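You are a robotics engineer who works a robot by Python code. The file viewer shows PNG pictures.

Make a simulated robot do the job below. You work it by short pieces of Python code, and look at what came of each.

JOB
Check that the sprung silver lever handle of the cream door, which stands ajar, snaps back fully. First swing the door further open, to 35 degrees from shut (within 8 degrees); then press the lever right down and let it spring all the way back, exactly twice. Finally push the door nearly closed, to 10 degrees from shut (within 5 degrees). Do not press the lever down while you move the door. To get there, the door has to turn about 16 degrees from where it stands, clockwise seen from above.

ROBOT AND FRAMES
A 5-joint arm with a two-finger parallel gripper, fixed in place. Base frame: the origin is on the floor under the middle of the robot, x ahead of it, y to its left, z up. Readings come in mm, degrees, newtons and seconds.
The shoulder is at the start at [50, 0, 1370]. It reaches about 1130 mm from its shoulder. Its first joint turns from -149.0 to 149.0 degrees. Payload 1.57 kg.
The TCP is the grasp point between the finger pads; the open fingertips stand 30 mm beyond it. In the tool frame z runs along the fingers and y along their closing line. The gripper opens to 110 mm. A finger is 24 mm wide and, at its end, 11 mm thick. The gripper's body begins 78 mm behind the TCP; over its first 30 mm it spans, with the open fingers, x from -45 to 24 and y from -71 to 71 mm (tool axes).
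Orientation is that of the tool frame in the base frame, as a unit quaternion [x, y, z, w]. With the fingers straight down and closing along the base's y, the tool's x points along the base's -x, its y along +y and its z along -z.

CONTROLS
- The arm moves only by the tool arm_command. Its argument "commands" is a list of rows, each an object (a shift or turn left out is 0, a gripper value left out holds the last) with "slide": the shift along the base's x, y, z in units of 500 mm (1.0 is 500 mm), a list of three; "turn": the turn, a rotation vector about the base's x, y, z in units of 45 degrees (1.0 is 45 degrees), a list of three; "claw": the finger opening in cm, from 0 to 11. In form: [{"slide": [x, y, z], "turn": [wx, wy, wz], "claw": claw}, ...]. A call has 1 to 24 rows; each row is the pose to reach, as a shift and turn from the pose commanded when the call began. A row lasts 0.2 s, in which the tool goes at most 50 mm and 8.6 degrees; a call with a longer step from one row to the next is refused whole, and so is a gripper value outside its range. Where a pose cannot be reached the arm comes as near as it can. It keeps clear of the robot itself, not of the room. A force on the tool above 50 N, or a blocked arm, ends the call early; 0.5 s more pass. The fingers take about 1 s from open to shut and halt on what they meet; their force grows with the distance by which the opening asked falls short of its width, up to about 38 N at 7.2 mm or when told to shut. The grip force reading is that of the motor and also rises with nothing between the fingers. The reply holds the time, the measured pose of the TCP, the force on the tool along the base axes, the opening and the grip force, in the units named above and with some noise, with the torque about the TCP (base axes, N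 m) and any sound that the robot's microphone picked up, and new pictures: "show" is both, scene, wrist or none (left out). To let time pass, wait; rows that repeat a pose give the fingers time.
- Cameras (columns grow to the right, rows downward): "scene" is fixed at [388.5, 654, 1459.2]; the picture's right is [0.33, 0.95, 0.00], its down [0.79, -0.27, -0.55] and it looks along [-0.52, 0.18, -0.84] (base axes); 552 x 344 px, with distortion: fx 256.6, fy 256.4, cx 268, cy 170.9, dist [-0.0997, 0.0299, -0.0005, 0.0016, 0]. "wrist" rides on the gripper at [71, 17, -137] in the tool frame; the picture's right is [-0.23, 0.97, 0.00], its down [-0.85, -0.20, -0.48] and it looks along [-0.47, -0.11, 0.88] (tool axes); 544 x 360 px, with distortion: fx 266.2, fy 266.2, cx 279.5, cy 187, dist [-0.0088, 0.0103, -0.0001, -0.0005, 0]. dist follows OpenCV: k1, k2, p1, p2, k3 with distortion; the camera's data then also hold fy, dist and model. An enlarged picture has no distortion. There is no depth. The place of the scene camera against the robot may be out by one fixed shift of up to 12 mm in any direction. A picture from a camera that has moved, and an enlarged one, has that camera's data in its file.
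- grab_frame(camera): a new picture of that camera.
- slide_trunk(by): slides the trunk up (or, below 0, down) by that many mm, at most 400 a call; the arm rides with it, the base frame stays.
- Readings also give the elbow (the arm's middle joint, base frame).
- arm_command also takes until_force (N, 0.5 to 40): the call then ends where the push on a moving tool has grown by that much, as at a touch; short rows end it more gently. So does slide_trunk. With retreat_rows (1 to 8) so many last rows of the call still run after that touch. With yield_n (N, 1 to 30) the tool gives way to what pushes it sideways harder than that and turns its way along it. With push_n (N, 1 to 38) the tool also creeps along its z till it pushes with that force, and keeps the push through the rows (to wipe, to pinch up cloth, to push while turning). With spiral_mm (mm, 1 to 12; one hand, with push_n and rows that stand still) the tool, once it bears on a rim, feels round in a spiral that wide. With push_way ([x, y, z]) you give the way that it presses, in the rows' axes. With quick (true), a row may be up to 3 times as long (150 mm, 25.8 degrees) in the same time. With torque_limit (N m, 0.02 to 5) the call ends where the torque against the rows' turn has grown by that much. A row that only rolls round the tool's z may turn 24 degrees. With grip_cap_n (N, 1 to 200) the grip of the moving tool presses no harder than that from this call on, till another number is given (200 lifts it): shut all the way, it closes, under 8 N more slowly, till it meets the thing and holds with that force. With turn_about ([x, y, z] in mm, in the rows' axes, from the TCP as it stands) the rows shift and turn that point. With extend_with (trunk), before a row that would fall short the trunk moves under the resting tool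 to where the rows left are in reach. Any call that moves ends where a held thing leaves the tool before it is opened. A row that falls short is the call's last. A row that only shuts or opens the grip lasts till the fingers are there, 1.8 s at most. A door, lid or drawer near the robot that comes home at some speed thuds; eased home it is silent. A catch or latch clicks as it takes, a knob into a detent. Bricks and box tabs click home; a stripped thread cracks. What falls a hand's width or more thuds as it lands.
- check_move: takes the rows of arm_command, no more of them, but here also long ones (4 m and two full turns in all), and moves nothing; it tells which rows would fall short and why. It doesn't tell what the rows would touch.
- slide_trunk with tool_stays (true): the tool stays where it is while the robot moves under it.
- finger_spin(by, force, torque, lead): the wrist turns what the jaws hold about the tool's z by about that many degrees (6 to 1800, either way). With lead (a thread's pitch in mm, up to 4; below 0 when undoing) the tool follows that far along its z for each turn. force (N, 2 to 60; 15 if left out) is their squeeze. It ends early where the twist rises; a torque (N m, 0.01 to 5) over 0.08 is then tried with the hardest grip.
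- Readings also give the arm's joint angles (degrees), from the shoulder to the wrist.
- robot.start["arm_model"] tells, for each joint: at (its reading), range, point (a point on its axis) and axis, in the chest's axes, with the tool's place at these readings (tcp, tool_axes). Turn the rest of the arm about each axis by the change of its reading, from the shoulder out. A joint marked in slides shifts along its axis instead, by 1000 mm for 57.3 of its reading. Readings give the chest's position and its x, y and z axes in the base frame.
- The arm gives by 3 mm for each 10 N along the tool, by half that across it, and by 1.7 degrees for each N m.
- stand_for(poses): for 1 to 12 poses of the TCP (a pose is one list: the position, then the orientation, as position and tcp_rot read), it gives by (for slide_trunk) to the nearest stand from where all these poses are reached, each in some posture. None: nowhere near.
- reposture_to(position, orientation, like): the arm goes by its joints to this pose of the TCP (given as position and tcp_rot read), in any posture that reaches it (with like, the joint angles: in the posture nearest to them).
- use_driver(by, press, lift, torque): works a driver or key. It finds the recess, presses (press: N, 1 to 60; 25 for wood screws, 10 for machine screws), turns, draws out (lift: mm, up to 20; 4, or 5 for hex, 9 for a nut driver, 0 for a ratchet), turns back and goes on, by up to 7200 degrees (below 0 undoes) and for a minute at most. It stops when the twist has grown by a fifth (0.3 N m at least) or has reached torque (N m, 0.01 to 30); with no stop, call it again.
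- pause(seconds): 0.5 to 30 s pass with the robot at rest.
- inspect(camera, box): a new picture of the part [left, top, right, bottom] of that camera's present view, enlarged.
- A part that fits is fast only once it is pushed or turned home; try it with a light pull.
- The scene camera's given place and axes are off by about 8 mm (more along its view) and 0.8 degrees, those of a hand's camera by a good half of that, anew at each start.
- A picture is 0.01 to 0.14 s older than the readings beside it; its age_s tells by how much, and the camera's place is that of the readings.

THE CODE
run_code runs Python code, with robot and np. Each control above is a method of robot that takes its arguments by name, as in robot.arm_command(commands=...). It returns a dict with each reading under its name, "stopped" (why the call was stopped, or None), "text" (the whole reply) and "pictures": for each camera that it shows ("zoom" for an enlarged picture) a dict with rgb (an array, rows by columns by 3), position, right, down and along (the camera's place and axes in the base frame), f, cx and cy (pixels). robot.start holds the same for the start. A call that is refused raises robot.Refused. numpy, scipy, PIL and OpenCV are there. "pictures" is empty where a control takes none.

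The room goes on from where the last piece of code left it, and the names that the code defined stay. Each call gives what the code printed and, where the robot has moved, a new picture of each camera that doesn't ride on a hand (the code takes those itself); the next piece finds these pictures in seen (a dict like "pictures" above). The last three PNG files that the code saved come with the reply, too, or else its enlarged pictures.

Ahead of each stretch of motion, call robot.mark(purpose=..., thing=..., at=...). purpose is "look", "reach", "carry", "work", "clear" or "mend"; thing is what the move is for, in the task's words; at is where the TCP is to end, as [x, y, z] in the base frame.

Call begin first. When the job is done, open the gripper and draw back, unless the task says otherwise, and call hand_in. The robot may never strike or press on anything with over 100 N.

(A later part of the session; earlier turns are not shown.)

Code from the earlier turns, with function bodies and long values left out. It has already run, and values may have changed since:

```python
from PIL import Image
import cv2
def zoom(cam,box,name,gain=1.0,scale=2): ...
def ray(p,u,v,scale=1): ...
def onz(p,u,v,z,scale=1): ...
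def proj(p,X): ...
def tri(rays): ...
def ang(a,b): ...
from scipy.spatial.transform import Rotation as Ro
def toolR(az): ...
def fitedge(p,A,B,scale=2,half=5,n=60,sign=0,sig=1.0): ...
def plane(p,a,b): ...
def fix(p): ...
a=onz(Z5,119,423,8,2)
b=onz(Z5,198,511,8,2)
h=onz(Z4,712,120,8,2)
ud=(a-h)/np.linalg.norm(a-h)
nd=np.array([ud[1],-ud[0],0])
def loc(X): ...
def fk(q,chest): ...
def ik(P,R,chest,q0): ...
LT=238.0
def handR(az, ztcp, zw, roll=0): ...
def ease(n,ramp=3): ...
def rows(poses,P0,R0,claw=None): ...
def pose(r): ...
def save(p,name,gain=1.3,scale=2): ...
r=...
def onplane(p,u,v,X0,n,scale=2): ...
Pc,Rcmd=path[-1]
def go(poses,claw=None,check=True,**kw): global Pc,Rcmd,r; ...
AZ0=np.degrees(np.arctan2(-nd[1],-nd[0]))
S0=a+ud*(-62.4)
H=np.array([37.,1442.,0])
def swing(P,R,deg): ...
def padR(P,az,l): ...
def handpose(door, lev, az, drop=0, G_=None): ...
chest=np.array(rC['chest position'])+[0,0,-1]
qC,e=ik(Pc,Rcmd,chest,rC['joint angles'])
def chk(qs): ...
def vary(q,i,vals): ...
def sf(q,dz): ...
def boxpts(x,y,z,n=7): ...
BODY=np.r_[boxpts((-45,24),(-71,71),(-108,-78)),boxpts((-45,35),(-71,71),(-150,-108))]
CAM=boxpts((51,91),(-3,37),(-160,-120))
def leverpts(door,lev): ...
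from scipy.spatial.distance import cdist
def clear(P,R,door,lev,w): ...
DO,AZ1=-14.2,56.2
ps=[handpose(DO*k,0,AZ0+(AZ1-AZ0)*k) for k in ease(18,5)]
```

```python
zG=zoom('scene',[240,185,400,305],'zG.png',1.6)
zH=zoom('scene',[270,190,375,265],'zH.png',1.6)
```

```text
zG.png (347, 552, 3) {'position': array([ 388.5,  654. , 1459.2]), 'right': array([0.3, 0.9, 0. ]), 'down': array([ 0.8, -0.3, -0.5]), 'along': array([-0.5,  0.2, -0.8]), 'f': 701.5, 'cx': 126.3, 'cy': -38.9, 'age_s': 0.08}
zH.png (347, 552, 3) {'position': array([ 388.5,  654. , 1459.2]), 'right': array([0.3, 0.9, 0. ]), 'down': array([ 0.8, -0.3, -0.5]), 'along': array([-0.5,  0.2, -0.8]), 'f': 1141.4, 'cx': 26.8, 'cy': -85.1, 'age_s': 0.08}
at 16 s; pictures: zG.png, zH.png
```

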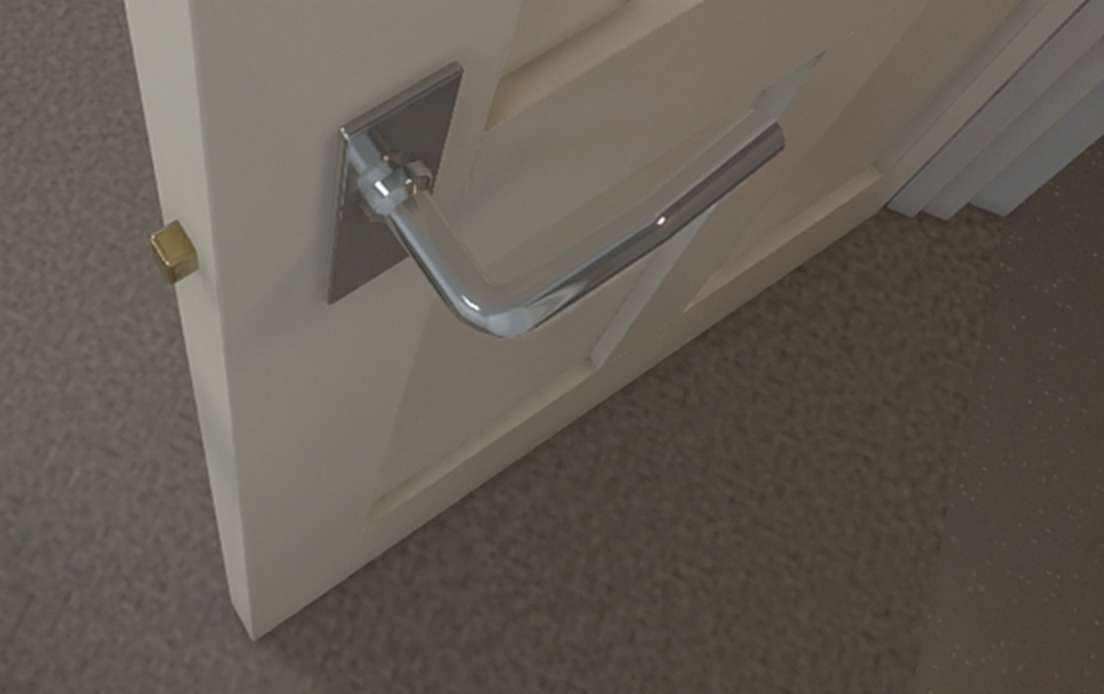

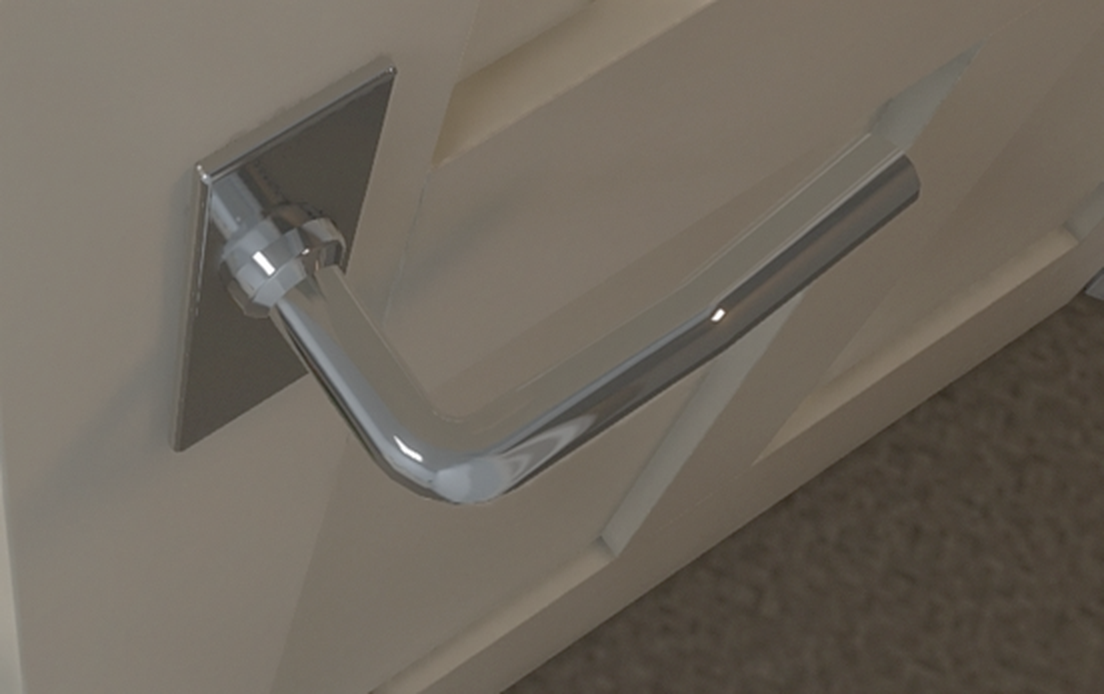

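```python
ZG=fix(zG);ZH=fix(zH)
b1=onz(ZG,255,640,8,2);a1=onz(ZG,232,600,8,2);h1=onz(ZG,887,207,8,2)
print(a1,b1,h1,'dir',ang(h1,b1),'turn by edge',ang(h1,b1)-ang(h,a),'turn by corner',ang(h,b1)-ang(h,b),'from shut',-43.9-ang(h1,b1))
BIAS=np.array([-2,3.7,5.])
def fartip(door,lev):
    Q=Ro.from_rotvec(nd*np.radians(lev));D=Ro.from_rotvec([0,0,np.radians(door)])
    K=np.array([S0-nd*(38.5+14),S0-nd*(38.5+59)-ud*63+[0,0,4.7],S0-nd*(38.5+52)-ud*119+[0,0,-3]])
    return H+D.apply(S0+Q.apply(K-S0)-H)+BIAS
for d in (-13.6,-13.9,-14.2):
    for lv in (0,2): print(d,lv,[proj(ZH,X)*2+.5 for X in fartip(d,lv)])
for lv,az in ((0,56.2),(10,56),(20,55.3),(30,54.3),(40,53),(50,51.5),(60,50)):
    for drop,w_ in ((0,16),(10,36)):
        p=handpose(DO,lv,az,drop);print(lv,drop,p[0],ik(*p,chest,qC)[0],clear(*p,DO,lv,w_),round(float(p[1].apply([0,1,0])@Ro.from_rotvec([0,0,np.radians(DO)]).apply(nd)),2))
```

```text
[207.  677.8   8. ] [245.8 687.2   8. ] [  72.5 1470.7    8. ] dir -77.5279367654295 turn by edge -14.39069826280437 turn by corner -14.089759040652616 from shut 33.6279367654295
-13.6 0 [array([343.9, 321.3]), array([743.4, 332.7]), array([917.7, 179. ])]
-13.6 2 [array([343.9, 321.3]), array([741.2, 336.4]), array([911. , 187.6])]
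-13.9 0 [array([331.7, 306.7]), array([729.7, 319.8]), array([905.3, 168.3])]
-13.9 2 [array([331.7, 306.7]), array([727.5, 323.5]), array([898.7, 177. ])]
-14.2 0 [array([319.6, 292.1]), array([716.1, 307. ]), array([893. , 157.6])]
-14.2 2 [array([319.6, 292.1]), array([714. , 310.7]), array([886.5, 166.3])]
0 0 [ 121.2  807.2 1021.5] [ -95.6    0.     0.     5.4 -102.3  -40.1  -11. ] {'body': (74, 29.9), 'cam': (75, 54.7), 'upper': (30, -0.4), 'lower': (20, 0.2)} -0.33
0 10 [ 124.3  806.2 1012. ] [-95.4   0.    0.    5.3 -98.8 -39.5 -11.4] {'body': (75, 29.6), 'cam': (72, 54.5), 'upper': (30, -0.4), 'lower': (15, 18.9)} -0.28
10 0 [ 121.3  806.3 1007.2] [-95.7   0.    0.    5.3 -96.9 -39.9 -25.1] {'body': (71, 32.0), 'cam': (78, 56.4), 'upper': (31, -0.4), 'lower': (19, 0.3)} -0.4
10 10 [125.5 803.9 998.5] [-95.4   0.    0.    5.1 -93.6 -39.5 -25.8] {'body': (70, 31.2), 'cam': (74, 55.8), 'upper': (30, -0.4), 'lower': (13, 19.1)} -0.35
20 0 [122.1 803.  993.3] [-96.    0.    0.    5.2 -91.7 -40.7 -38.5] {'body': (70, 34.8), 'cam': (82, 58.8), 'upper': (32, -0.5), 'lower': (19, 0.3)} -0.44
20 10 [127.1 799.4 985.5] [-95.5   0.    0.    4.9 -88.8 -40.2 -39.4] {'body': (68, 33.7), 'cam': (76, 57.9), 'upper': (31, -0.5), 'lower': (11, 19.4)} -0.41
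30 0 [123.3 797.4 980.2] [-96.2   0.    0.    5.  -86.9 -41.9 -51.1] {'body': (70, 38.1), 'cam': (87, 61.6), 'upper': (32, -0.5), 'lower': (18, 0.3)} -0.48
30 10 [129.1 792.8 973.5] [-95.7   0.    0.    4.7 -84.4 -41.5 -52.1] {'body': (66, 36.9), 'cam': (81, 60.6), 'upper': (32, -0.5), 'lower': (9, 19.8)} -0.46
40 0 [125.1 789.7 968.3] [-96.4   0.    0.    4.8 -82.8 -43.7 -62.8] {'body': (70, 41.7), 'cam': (92, 65.1), 'upper': (33, -0.5), 'lower': (18, 0.3)} -0.51
40 10 [131.4 784.2 962.9] [-95.8   0.    0.    4.5 -80.9 -43.2 -63.8] {'body': (65, 40.6), 'cam': (86, 64.0), 'upper': (33, -0.5), 'lower': (8, 20.0)} -0.5
50 0 [127.2 780.1 958. ] [-96.7   0.    0.    4.5 -79.6 -45.7 -73.6] {'body': (71, 45.5), 'cam': (98, 69.2), 'upper': (33, -0.5), 'lower': (17, 0.4)} -0.53
50 10 [134.  773.9 953.9] [-96.    0.    0.    4.2 -78.1 -45.2 -74.4] {'body': (65, 44.6), 'cam': (91, 68.2), 'upper': (33, -0.5), 'lower': (7, 20.4)} -0.53
60 0 [129.8 768.9 949.5] [-96.9   0.    0.    4.2 -77.1 -47.6 -83.6] {'body': (72, 49.4), 'cam': (104, 73.7), 'upper': (34, -0.5), 'lower': (17, 0.4)} -0.55
60 10 [136.8 762.3 946.9] [-96.2   0.    0.    3.8 -76.1 -47.1 -84.3] {'body': (66, 48.8), 'cam': (98, 73.0), 'upper': (34, -0.5), 'lower': (6, 20.3)} -0.55
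at 16 s; pictures: none, as the robot has not moved
```

```python
AZ1=56.4
DD=Ro.from_rotvec([0,0,np.radians(DO)]);S1=H+DD.apply(S0-H);n1=DD.apply(nd);u1=DD.apply(ud)
def state(r):
    P=np.array(r['position']);F=np.array(r['ft_force']);Mo=np.array(r['moment']);d=P-S1
    an=np.degrees(np.arctan2(-d[2],-d@u1))+np.degrees(np.arctan2(2,82))
    rad=d-n1*(d@n1);rad/=np.linalg.norm(rad);tan=np.cross(n1,rad)
    print('TCP angle %.1f  F tan %.1f rad %.1f normal %.1f  torque on spindle %.2f'%(an,F@tan,F@rad,F@n1,(np.cross(d/1000,F)+Mo)@n1))
def leverpic(name):
    z=robot.inspect(camera='scene',box=[240,190,375,280])['pictures']['zoom'];Z=fix(z)
    im=cv2.resize(np.clip(255*(z['rgb']/255.)**(1/1.6),0,255).astype(np.uint8),None,fx=2,fy=2,interpolation=cv2.INTER_CUBIC)
    for lv in range(0,61,5):
        u,v=proj(Z,fartip(DO,lv)[2])*2+.5;cv2.circle(im,(int(u),int(v)),2,(255,0,0),-1);cv2.putText(im,str(lv),(int(u)+22,int(v)+14),0,.45,(255,255,0),1)
    Image.fromarray(im).save(name);return z
zRest=leverpic('rest.png')
ps=[handpose(DO,lv,AZ1) for lv in np.linspace(0,24,9)[1:]]
robot.mark(purpose='work',thing='silver lever handle',at=[float(x) for x in handpose(DO,42,AZ1)[0]])
go(ps,until_force=28,show='wrist');state(r)
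save(r['pictures']['wrist'],'wE.png',1.5);leverpic('p1.png');
```

```text
t: 18.3
position: [122.2, 799.8, 987.3]
tcp_rot: [0.709, 0.071, 0.447, -0.54]
ft_force: [0.0, 0.8, 10.5]
moment: [-0.55, 0.03, -0.21]
gripper_width: 15.9
grasp_force: 23.5
joint angles: [-95.7, 0.0, 0.0, 5.0, -88.6, -39.6, -46.4]
aim [122.5 801.1 988. ]
TCP angle 24.8  F tan -9.9 rad -3.4 normal -0.2  torque on spindle -0.28
at 18 s; pictures: scene, rest.png, wE.png, p1.png
```

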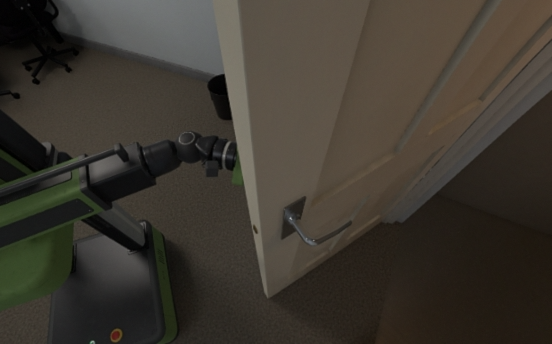

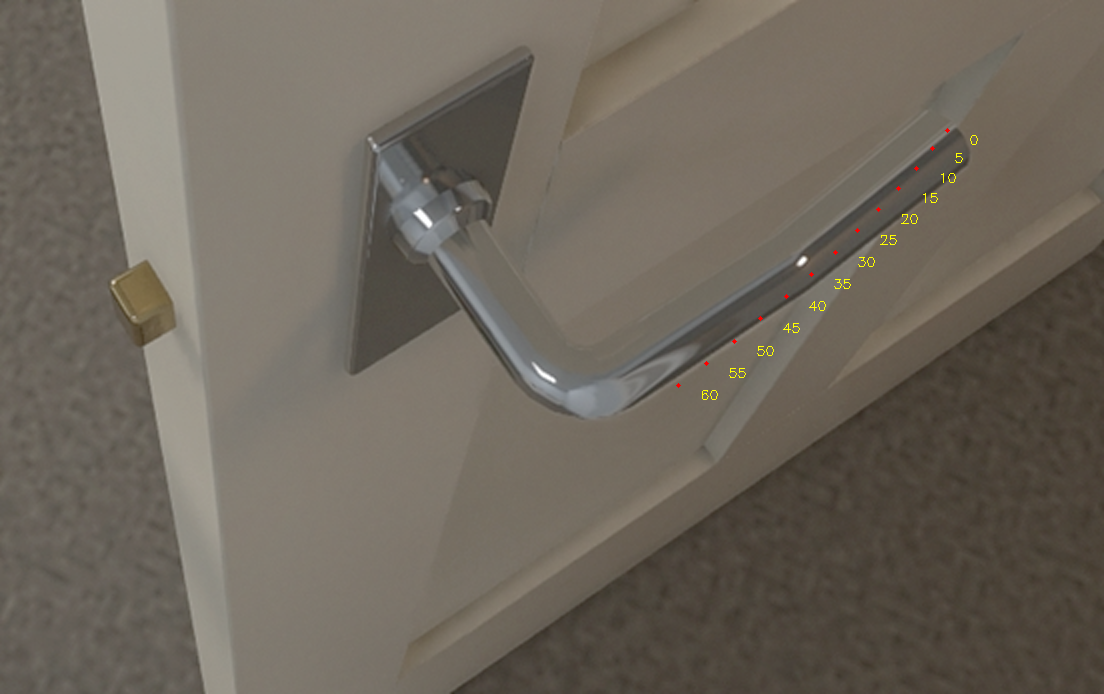

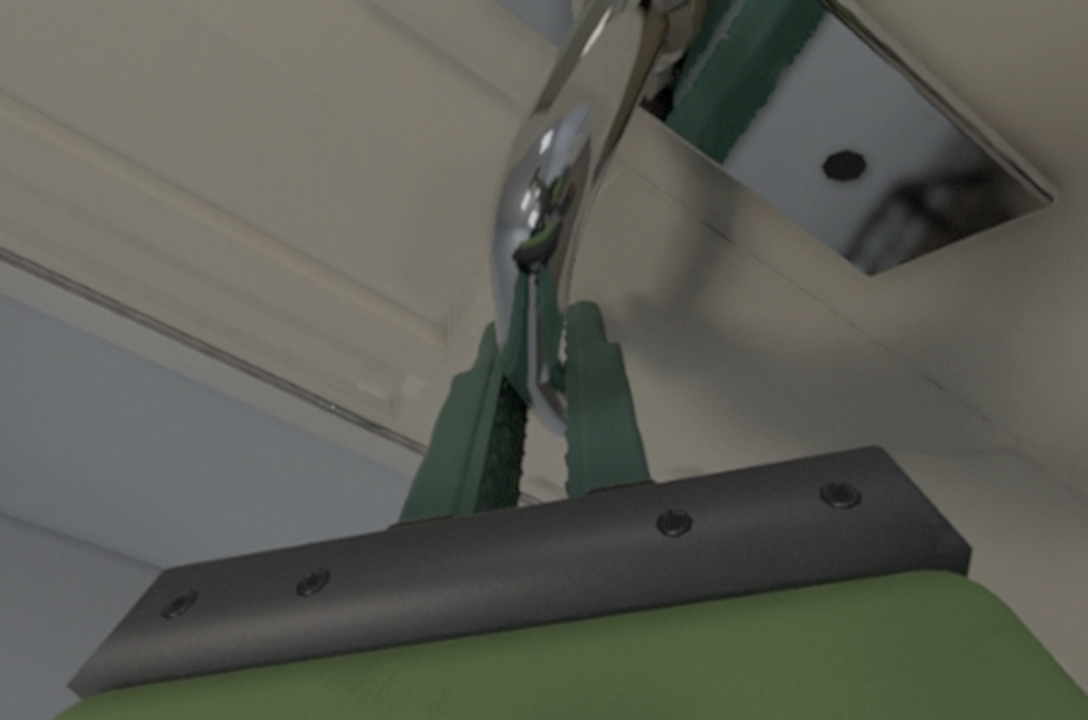

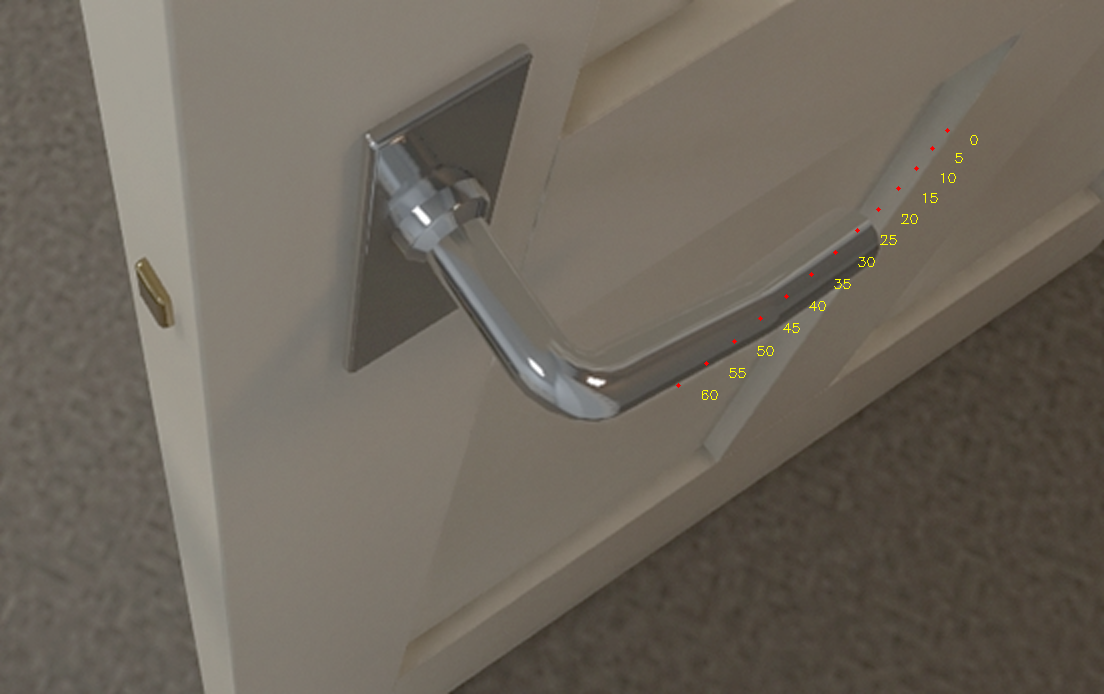

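```python
ps=[handpose(DO,lv,AZ1) for lv in np.arange(25.3,50,1.3)]
go(ps,until_force=11,show='wrist');state(r);rP1=r
save(r['pictures']['wrist'],'wE.png',1.5);leverpic('p1.png');
```

```text
t: 22.2
position: [126.6, 790.0, 968.4]
tcp_rot: [0.713, 0.181, 0.493, -0.464]
ft_force: [-0.2, 3.3, -1.5]
moment: [0.59, 0.32, 0.23]
gripper_width: 16.0
grasp_force: 23.2
joint angles: [-95.0, 0.0, 0.0, 4.1, -82.2, -37.7, -67.0]
stopped in row 17: the force on the tool changed by as much as was asked; the commanded pose now lies on the row's line, as far along as the tool got
aim [126.9 781.5 959.2]
TCP angle 40.0  F tan -0.9 rad 3.5 normal -0.5  torque on spindle -0.72
at 22 s; pictures: scene, wE.png, p1.png
```

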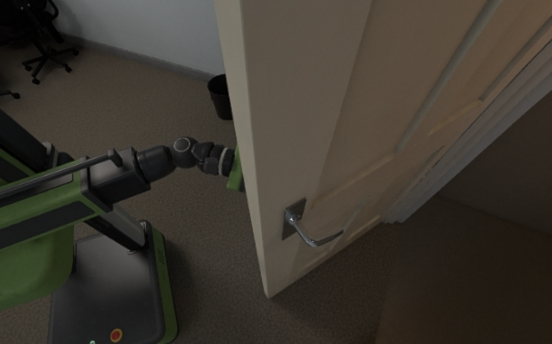

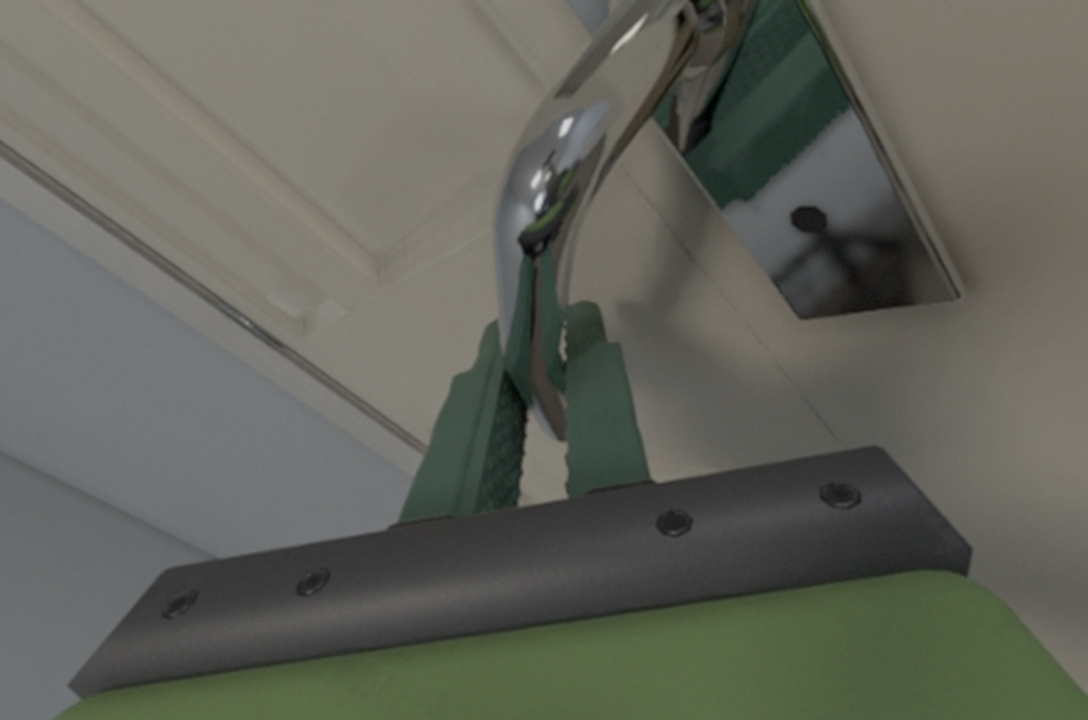

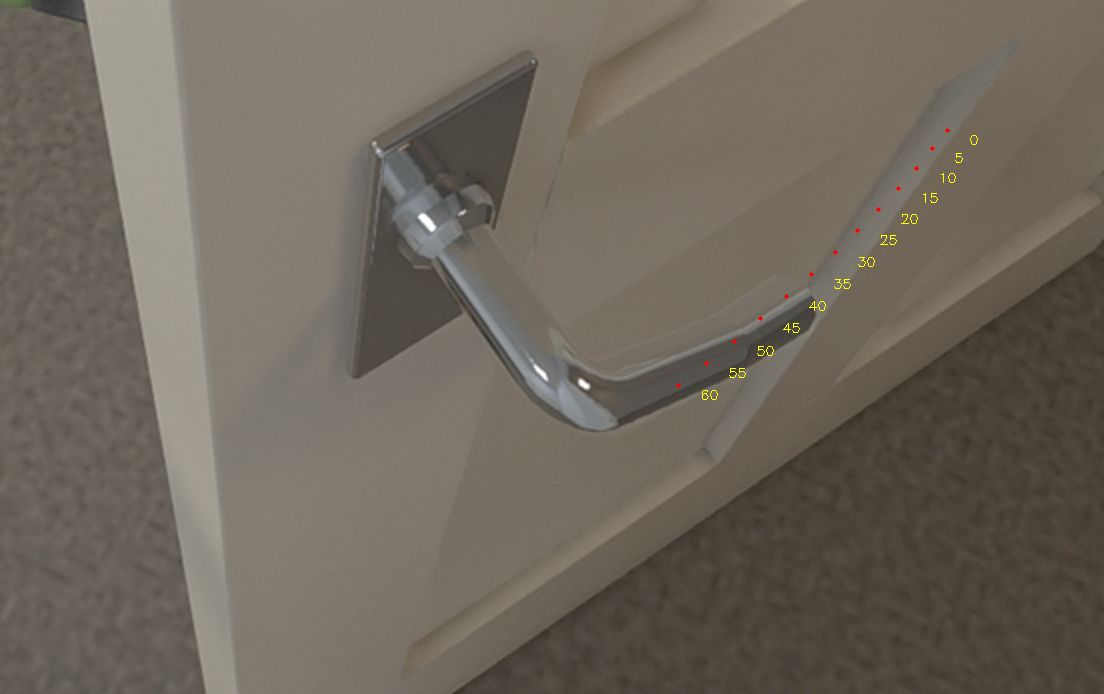

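```python
Pm,Rm=pose(rP1)
print('wrist',Pm-Rm.apply([0,0,LT]),'heading',np.degrees(np.arctan2(*Rm.apply([0,0,1])[[1,0]])))
for lv in (40,41,42,43,44,45,46):
    p=handpose(DO,lv,AZ1);print(lv,p[0],Pm-p[0],np.degrees((p[1].inv()*Rm).as_rotvec()),ik(*p,chest,qC)[0])
print(Rm.inv().apply(rP1['moment'])*100)
print({k:v for k,v in rP1.items() if k not in('pictures','text')})
for dz in (-6,-4,-3,-2,-1,1,2,3,4,6):
    print(dz,robot.check_move(commands=[{'slide':[0,0,dz/500]}])['text'][:130])
```

```text
wrist [ -0.8 589.9 988.1] heading 57.508336706668345
40 [125.1 789.7 968.3] [1.5 0.3 0.1] [ 1.1 -0.4 -1.7] [-95.4   0.    0.    4.3 -82.2 -39.3 -65.4]
41 [125.3 788.8 967.2] [1.3 1.2 1.2] [ 1.2 -0.1 -0.8] [-95.4   0.    0.    4.2 -81.8 -39.3 -66.7]
42 [125.5 787.9 966.1] [1.1 2.1 2.3] [1.3 0.1 0.1] [-95.4   0.    0.    4.2 -81.3 -39.3 -67.9]
43 [125.7 787.  965. ] [0.9 3.  3.4] [1.4 0.4 1. ] [-95.4   0.    0.    4.1 -80.9 -39.3 -69.2]
44 [125.9 786.1 964. ] [0.7 3.9 4.4] [1.6 0.6 1.9] [-95.3   0.    0.    4.1 -80.5 -39.3 -70.4]
45 [126.1 785.1 962.9] [0.5 4.9 5.5] [1.7 0.8 2.8] [-95.3   0.    0.    4.  -80.1 -39.3 -71.6]
46 [126.3 784.2 961.9] [0.3 5.8 6.5] [1.8 1.1 3.7] [-95.3   0.    0.    4.  -79.7 -39.4 -72.8]
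[40.1 15.  56.6]
{'stopped': "stopped in row 17: the force on the tool changed by as much as was asked; the commanded pose now lies on the row's line, as far along as the tool got", 't': 22.2, 'position': [126.6, 790.0, 968.4], 'tcp_rot': [0.713, 0.181, 0.493, -0.464], 'ft_force': [-0.2, 3.3, -1.5], 'moment': [0.59, 0.32, 0.23], 'gripper_width': 16.0, 'grasp_force': 23.2, 'joint angles': [-95.0, 0.0, 0.0, 4.1, -82.2, -37.7, -67.0], 'elbow': [7.9, 492.3, 989.7], "joints allow a turn about the tool's z of": [240.0, -100.0], 'trunk travel left (down, up)': [-485.0, 485.0], 'chest position': [-0.6, -0.5, 987.9], 'chest axes': [[1.0, 0.0, 0.0001], [0.0, 1.0, -0.001], [-0.0001, 0.001, 1.0]], 'stopped in row 17': "the force on the tool changed by as much as was asked; the commanded pose now lies on the row's line, as far along as the tool got"}
-6 would fall short: row 1 (row 1: the arm can't take that pose from this posture; short by 5.0 mm and 0.0 degrees; no clear posture 
-4 every row is in reach
-3 every row is in reach
-2 every row is in reach
-1 every row is in reach
1 every row is in reach
2 every row is in reach
3 every row is in reach
4 would fall short: row 1 (row 1: the arm can't take that pose from this posture; short by 3.0 mm and 0.0 degrees; no clear posture 
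6 would fall short: row 1 (row 1: the arm can't take that pose from this posture; short by 5.0 mm and 0.0 degrees; no clear posture
at 22 s; pictures: scene
```

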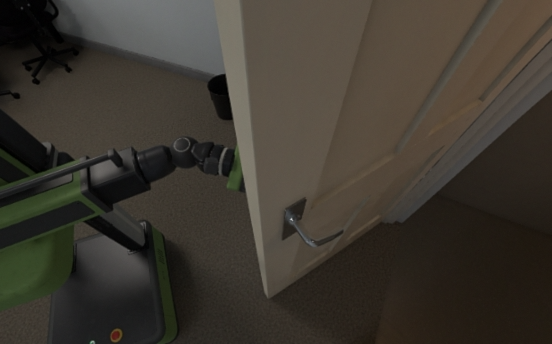

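```python
Pc,Rcmd=Pm.copy(),Rm*Ro.from_rotvec(np.radians(-1.7*Rm.inv().apply(rP1['moment'])))
print('wrist by cmd estimate',Pc-Rcmd.apply([0,0,LT]))
ps=[handpose(DO,lv,AZ1) for lv in (41.2,42.3,43.2,44,44,44)]
go(ps,show='wrist');state(r);rP1b=r
leverpic('p1.png');
```

```text
wrist by cmd estimate [ -2.4 591.2 990.4]
t: 23.6
position: [123.1, 789.8, 967.5]
tcp_rot: [0.716, 0.179, 0.495, -0.458]
ft_force: [-1.9, 14.2, 11.2]
mean force: [-2.42, 12.4, 9.7]
moment: [0.67, 0.41, 0.14]
gripper_width: 16.0
grasp_force: 23.0
joint angles: [-95.4, 0.0, 0.0, 4.2, -81.7, -38.9, -67.8]
aim [125.9 786.1 964. ]
TCP angle 40.2  F tan -17.7 rad 4.1 normal -1.3  torque on spindle -2.21
at 24 s; pictures: scene, p1.png
```

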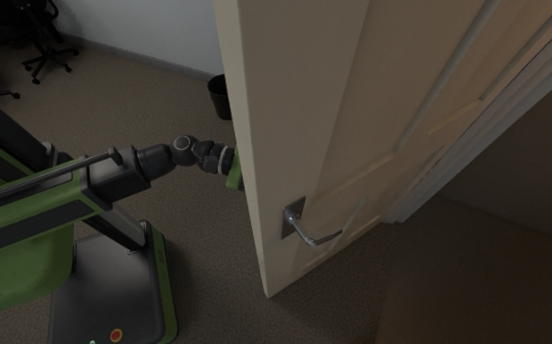

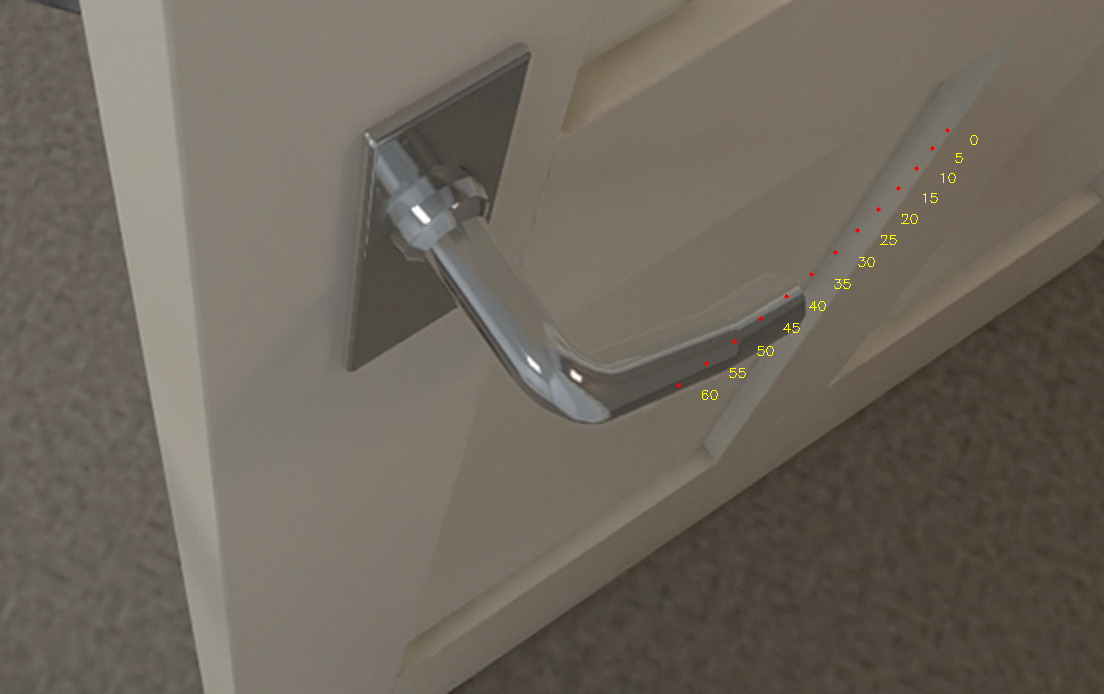

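```python
def release():
    ps=[handpose(DO,lv,AZ1,dr) for lv,dr in ((39,3),(32,10),(24.5,10),(17,10),(9.5,10),(2.5,10),(0,4),(0,0))]
    return go(ps,claw=3.6,show='wrist')
robot.mark(purpose='work',thing='silver lever handle',at=[float(x) for x in handpose(DO,0,AZ1)[0]])
release();state(r);rR1=r
save(r['pictures']['wrist'],'wE.png',1.5);leverpic('p1.png');
```

```text
t: 25.7
position: [119.4, 804.9, 1021.1]
tcp_rot: [-0.653, 0.078, -0.341, 0.672]
ft_force: [0.2, 0.2, 0.0]
moment: [-0.04, 0.0, -0.01]
gripper_width: 35.9
grasp_force: 0.0
joint angles: [-95.8, 0.0, 0.0, 5.3, -102.0, -40.2, -10.8]
heard: thud
aim [ 121.2  807.2 1021.5]
TCP angle 0.3  F tan 0.0 rad 0.2 normal -0.2  torque on spindle 0.04
at 26 s; pictures: scene, wE.png, p1.png
```

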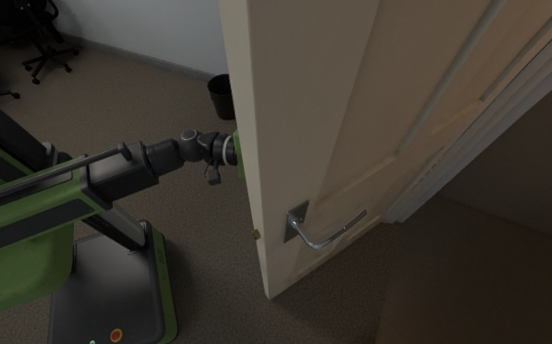

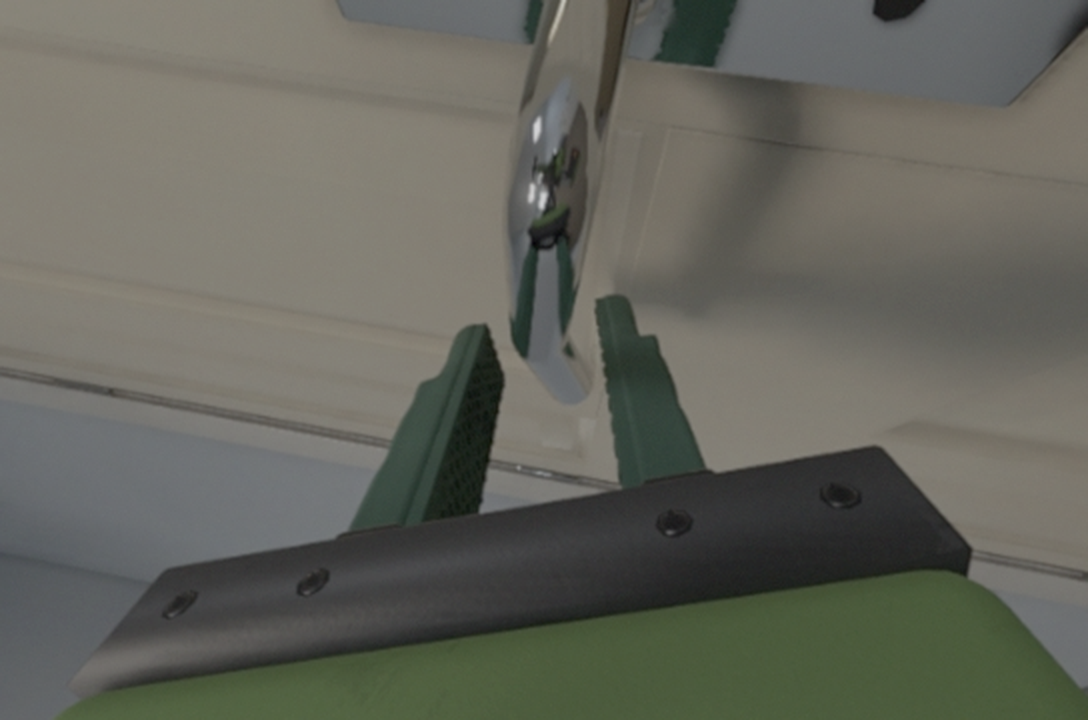

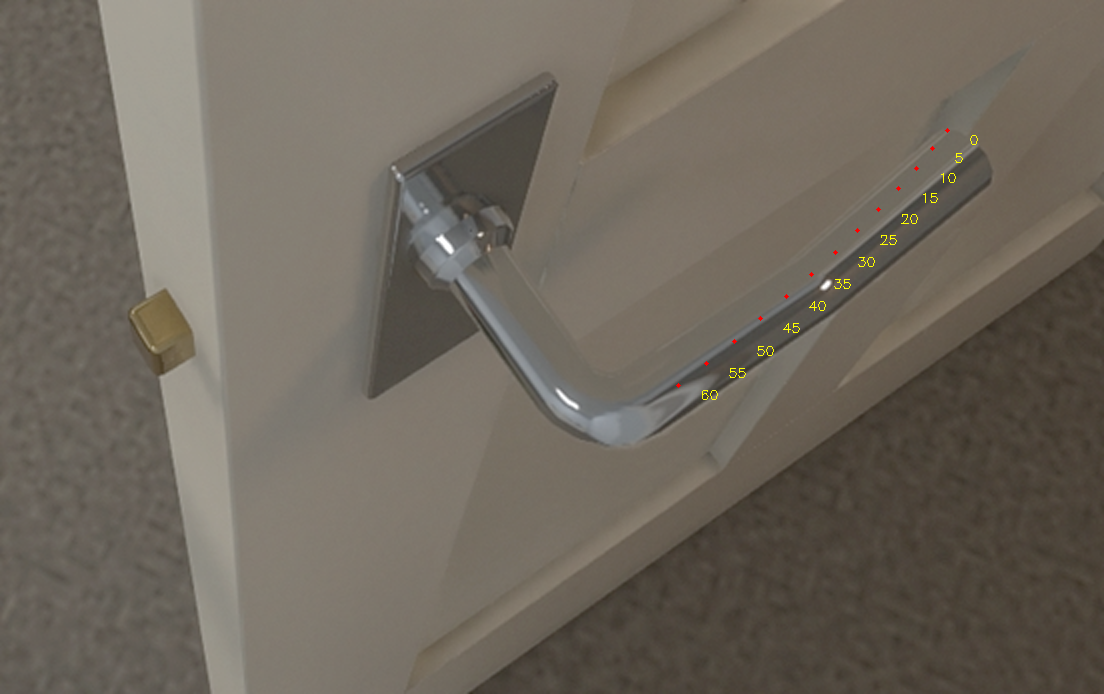

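```python
ZR=fix(zRest)
base=[proj(ZR,X)*2+.5 for X in fartip(-14.2,0)]
for d in (-13.7,-13.6,-13.5):
    print(d,[proj(ZR,X)*2+.5-b_ for X,b_ in zip(fartip(d,0),base)])
def shift(z,u,v,hw=22):
    g0=cv2.cvtColor(zRest['rgb'],cv2.COLOR_RGB2GRAY);g1=cv2.cvtColor(z['rgb'],cv2.COLOR_RGB2GRAY)
    g0=cv2.resize(g0,None,fx=2,fy=2,interpolation=cv2.INTER_CUBIC);g1=cv2.resize(g1,None,fx=2,fy=2,interpolation=cv2.INTER_CUBIC)
    m=cv2.matchTemplate(g1[max(v-110,0):v+110,u-110:u+110],g0[v-hw:v+hw,u-hw:u+hw],cv2.TM_CCOEFF_NORMED);_,mx,_,l=cv2.minMaxLoc(m)
    return l[0]+hw-110,l[1]+hw+max(v-110,0)-v,round(mx,2)
z=robot.inspect(camera='scene',box=[240,190,375,280])['pictures']['zoom']
print([shift(z,*uv) for uv in ((455,235),(801,261),(955,150))])
save(z,'p1.png',1.6,1)
```

```text
-13.7 [array([16.8, 20.2]), array([18.9, 17.8]), array([17.1, 14.8])]
-13.6 [array([20.3, 24.2]), array([22.7, 21.4]), array([20.5, 17.8])]
-13.5 [array([23.7, 28.3]), array([26.6, 25. ]), array([24. , 20.8])]
[(22, 26, 0.91), (24, 24, 0.99), (23, 19, 0.99)]
at 26 s; pictures: p1.png
```

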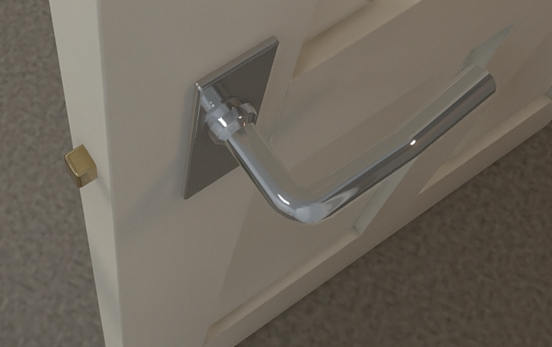

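```python
Pc,Rcmd=pose(rR1)
DO=-13.55
DD=Ro.from_rotvec([0,0,np.radians(DO)]);S1=H+DD.apply(S0-H);n1=DD.apply(nd);u1=DD.apply(ud)
lvs=[0,0,3,8,14,20,26,31,35.5,39,42,44,44]
ps=[handpose(DO,lv,AZ1) for lv in lvs]
robot.mark(purpose='work',thing='silver lever handle',at=[float(x) for x in handpose(DO,40,AZ1)[0]])
go(ps,claw=[3.0]+[0]*(len(lvs)-1),show='wrist');state(r);rP2=r
save(r['pictures']['wrist'],'wE.png',1.5,1);leverpic('p1.png');
```

```text
t: 29.1
position: [134.0, 790.6, 968.0]
tcp_rot: [0.717, 0.18, 0.496, -0.456]
ft_force: [-1.8, 9.3, 5.8]
moment: [0.77, 0.41, 0.13]
gripper_width: 16.3
grasp_force: 24.1
joint angles: [-94.5, 0.0, 0.0, 4.3, -81.5, -38.0, -68.2]
aim [133.3 787.1 964. ]
TCP angle 40.4  F tan -10.5 rad 3.7 normal -0.4  torque on spindle -1.70
at 29 s; pictures: scene, wE.png, p1.png
```

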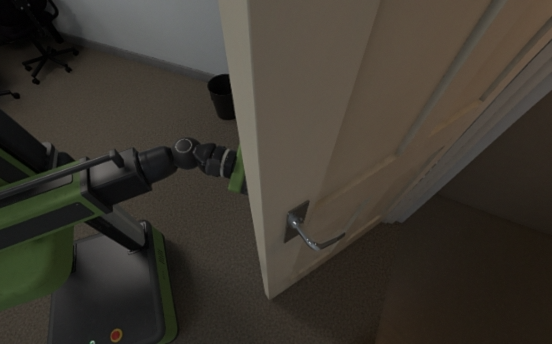

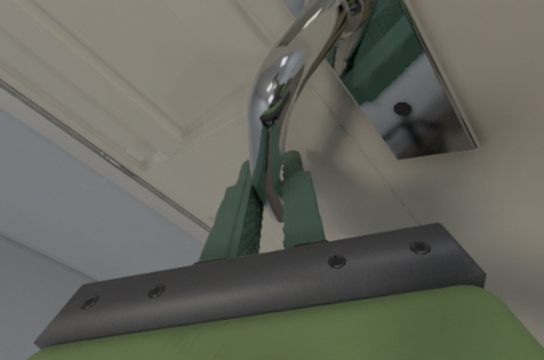

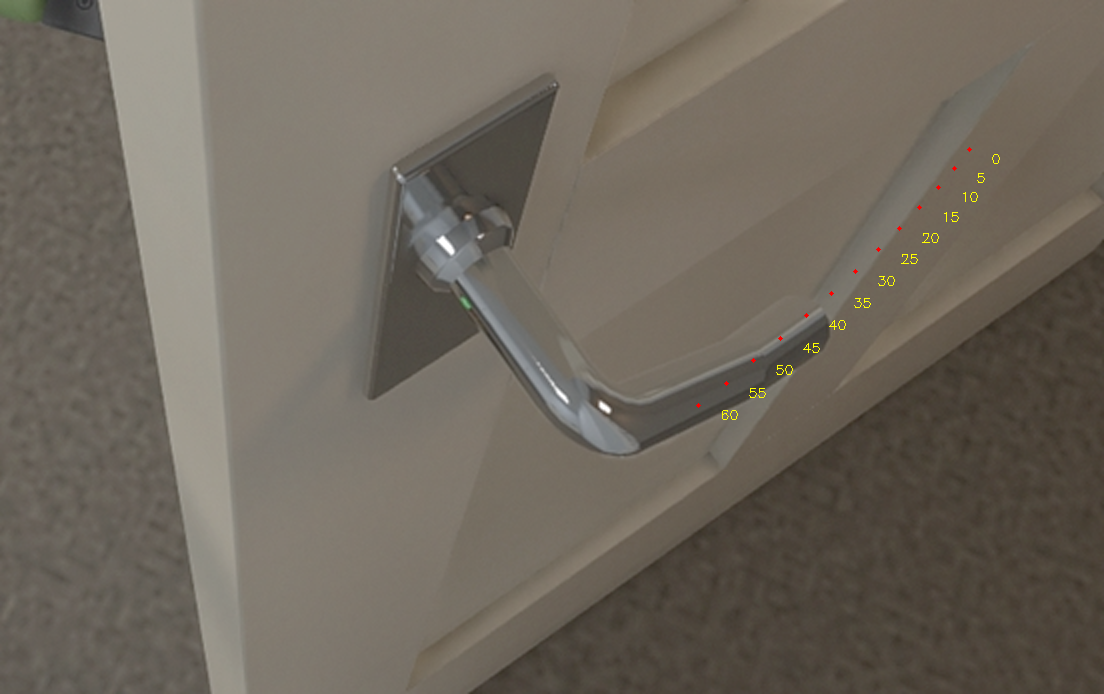

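```python
ps=[]
for lv,dr,b_ in ((39,3,1.5),(32,10,4),(24.5,10,4),(17,10,4),(9.5,10,4),(2.5,10,4),(0,4,1.5),(0,0,0)):
    p,R_=handpose(DO,lv,AZ1,dr);ps.append((p+n1*b_,R_))
robot.mark(purpose='work',thing='silver lever handle',at=[float(x) for x in ps[-1][0]])
go(ps,claw=3.6,show='wrist');state(r);rR2=r
save(r['pictures']['wrist'],'wE.png',1.5);z=leverpic('p1.png')
print([shift(z,*uv) for uv in ((455,235),(801,261),(955,150))])
for d in (-13.7,-13.5,-13.3,-13.1,-12.9):
    print(d,[proj(ZR,X)*2+.5-b_ for X,b_ in zip(fartip(d,0),base)])
```

```text
t: 31.1
position: [128.1, 810.4, 1022.4]
tcp_rot: [-0.653, 0.078, -0.343, 0.671]
ft_force: [0.6, -0.2, 0.7]
moment: [-0.01, -0.03, -0.01]
gripper_width: 36.0
grasp_force: 0.1
joint angles: [-94.9, 0.0, 0.0, 5.5, -102.4, -39.4, -10.6]
heard: thud
aim [ 128.3  808.2 1021.5]
TCP angle -0.6  F tan -0.7 rad -0.3 normal -0.5  torque on spindle -0.04
[(29, 36, 0.86), (33, 32, 0.98), (31, 26, 0.98)]
-13.7 [array([16.8, 20.2]), array([18.9, 17.8]), array([17.1, 14.8])]
-13.5 [array([23.7, 28.3]), array([26.6, 25. ]), array([24. , 20.8])]
-13.3 [array([30.6, 36.4]), array([34.3, 32.1]), array([31. , 26.7])]
-13.1 [array([37.6, 44.5]), array([42.1, 39.3]), array([38. , 32.7])]
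-12.9 [array([44.6, 52.7]), array([49.9, 46.5]), array([45. , 38.6])]
at 31 s; pictures: scene, wE.png, p1.png
```

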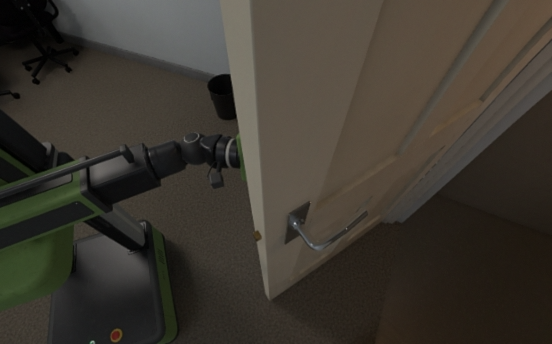

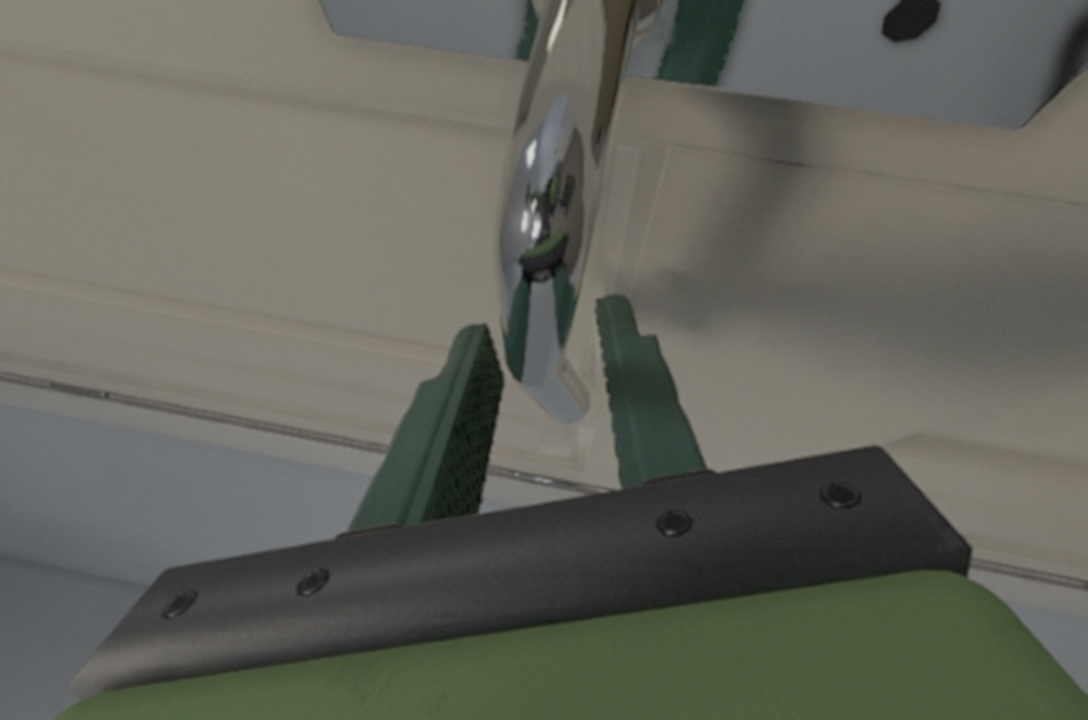

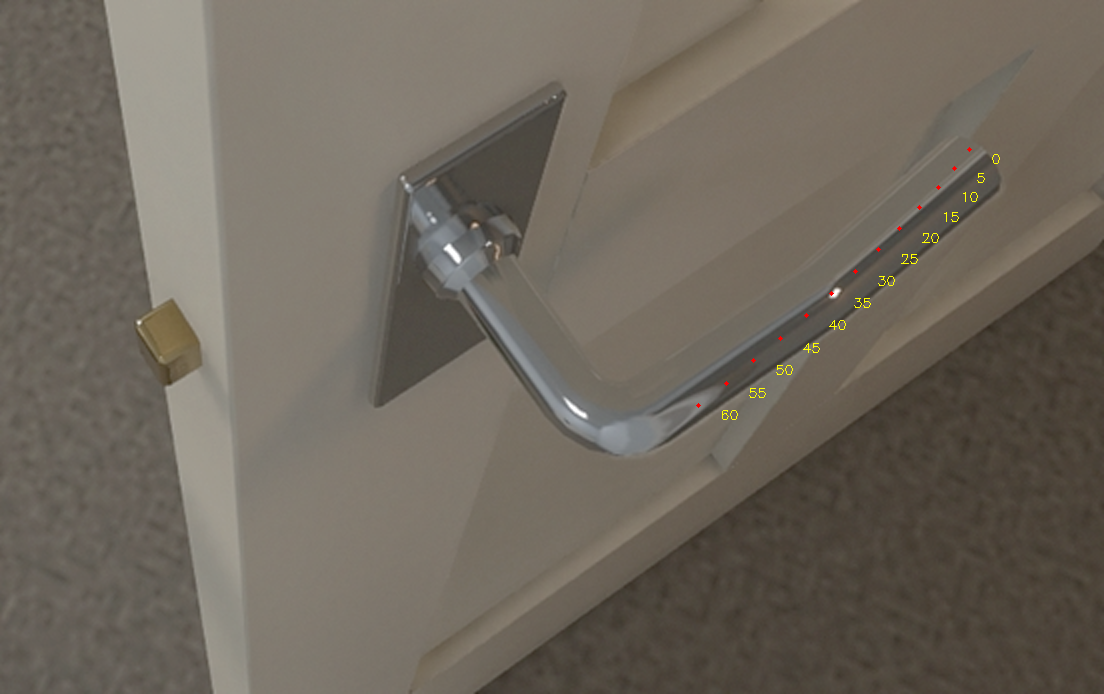

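```python
Pm,Rm=pose(rR2);Pc=(Pc+Pm)/2
DO=-13.3;DF=9.1
ps=[handpose(DO,0,AZ1)]*2+[handpose(DO+(DF-DO)*k,0,AZ1+(DF-DO)*k) for k in ease(20,6)]
robot.mark(purpose='work',thing='cream door',at=[float(x) for x in ps[-1][0]])
go(ps,claw=[3.0]+[0]*(len(ps)-1),show='wrist');rF=r
save(r['pictures']['wrist'],'wF.png',1.5)
sF=robot.grab_frame(camera='scene')['pictures']['scene'];save(sF,'sF.png',1.5,3)
```

```text
would fall short: row 16, 17, 18, 19, 20, 21, 22 (row 16: joint 3 at its end (1 is at the shoulder); short by 11.0 mm and 2.0 degrees; another posture of the arm reaches the last pose; with extend_with the robot looks for a place from which the rows are in reach)
at 31 s; pictures: scene, wF.png, sF.png
```

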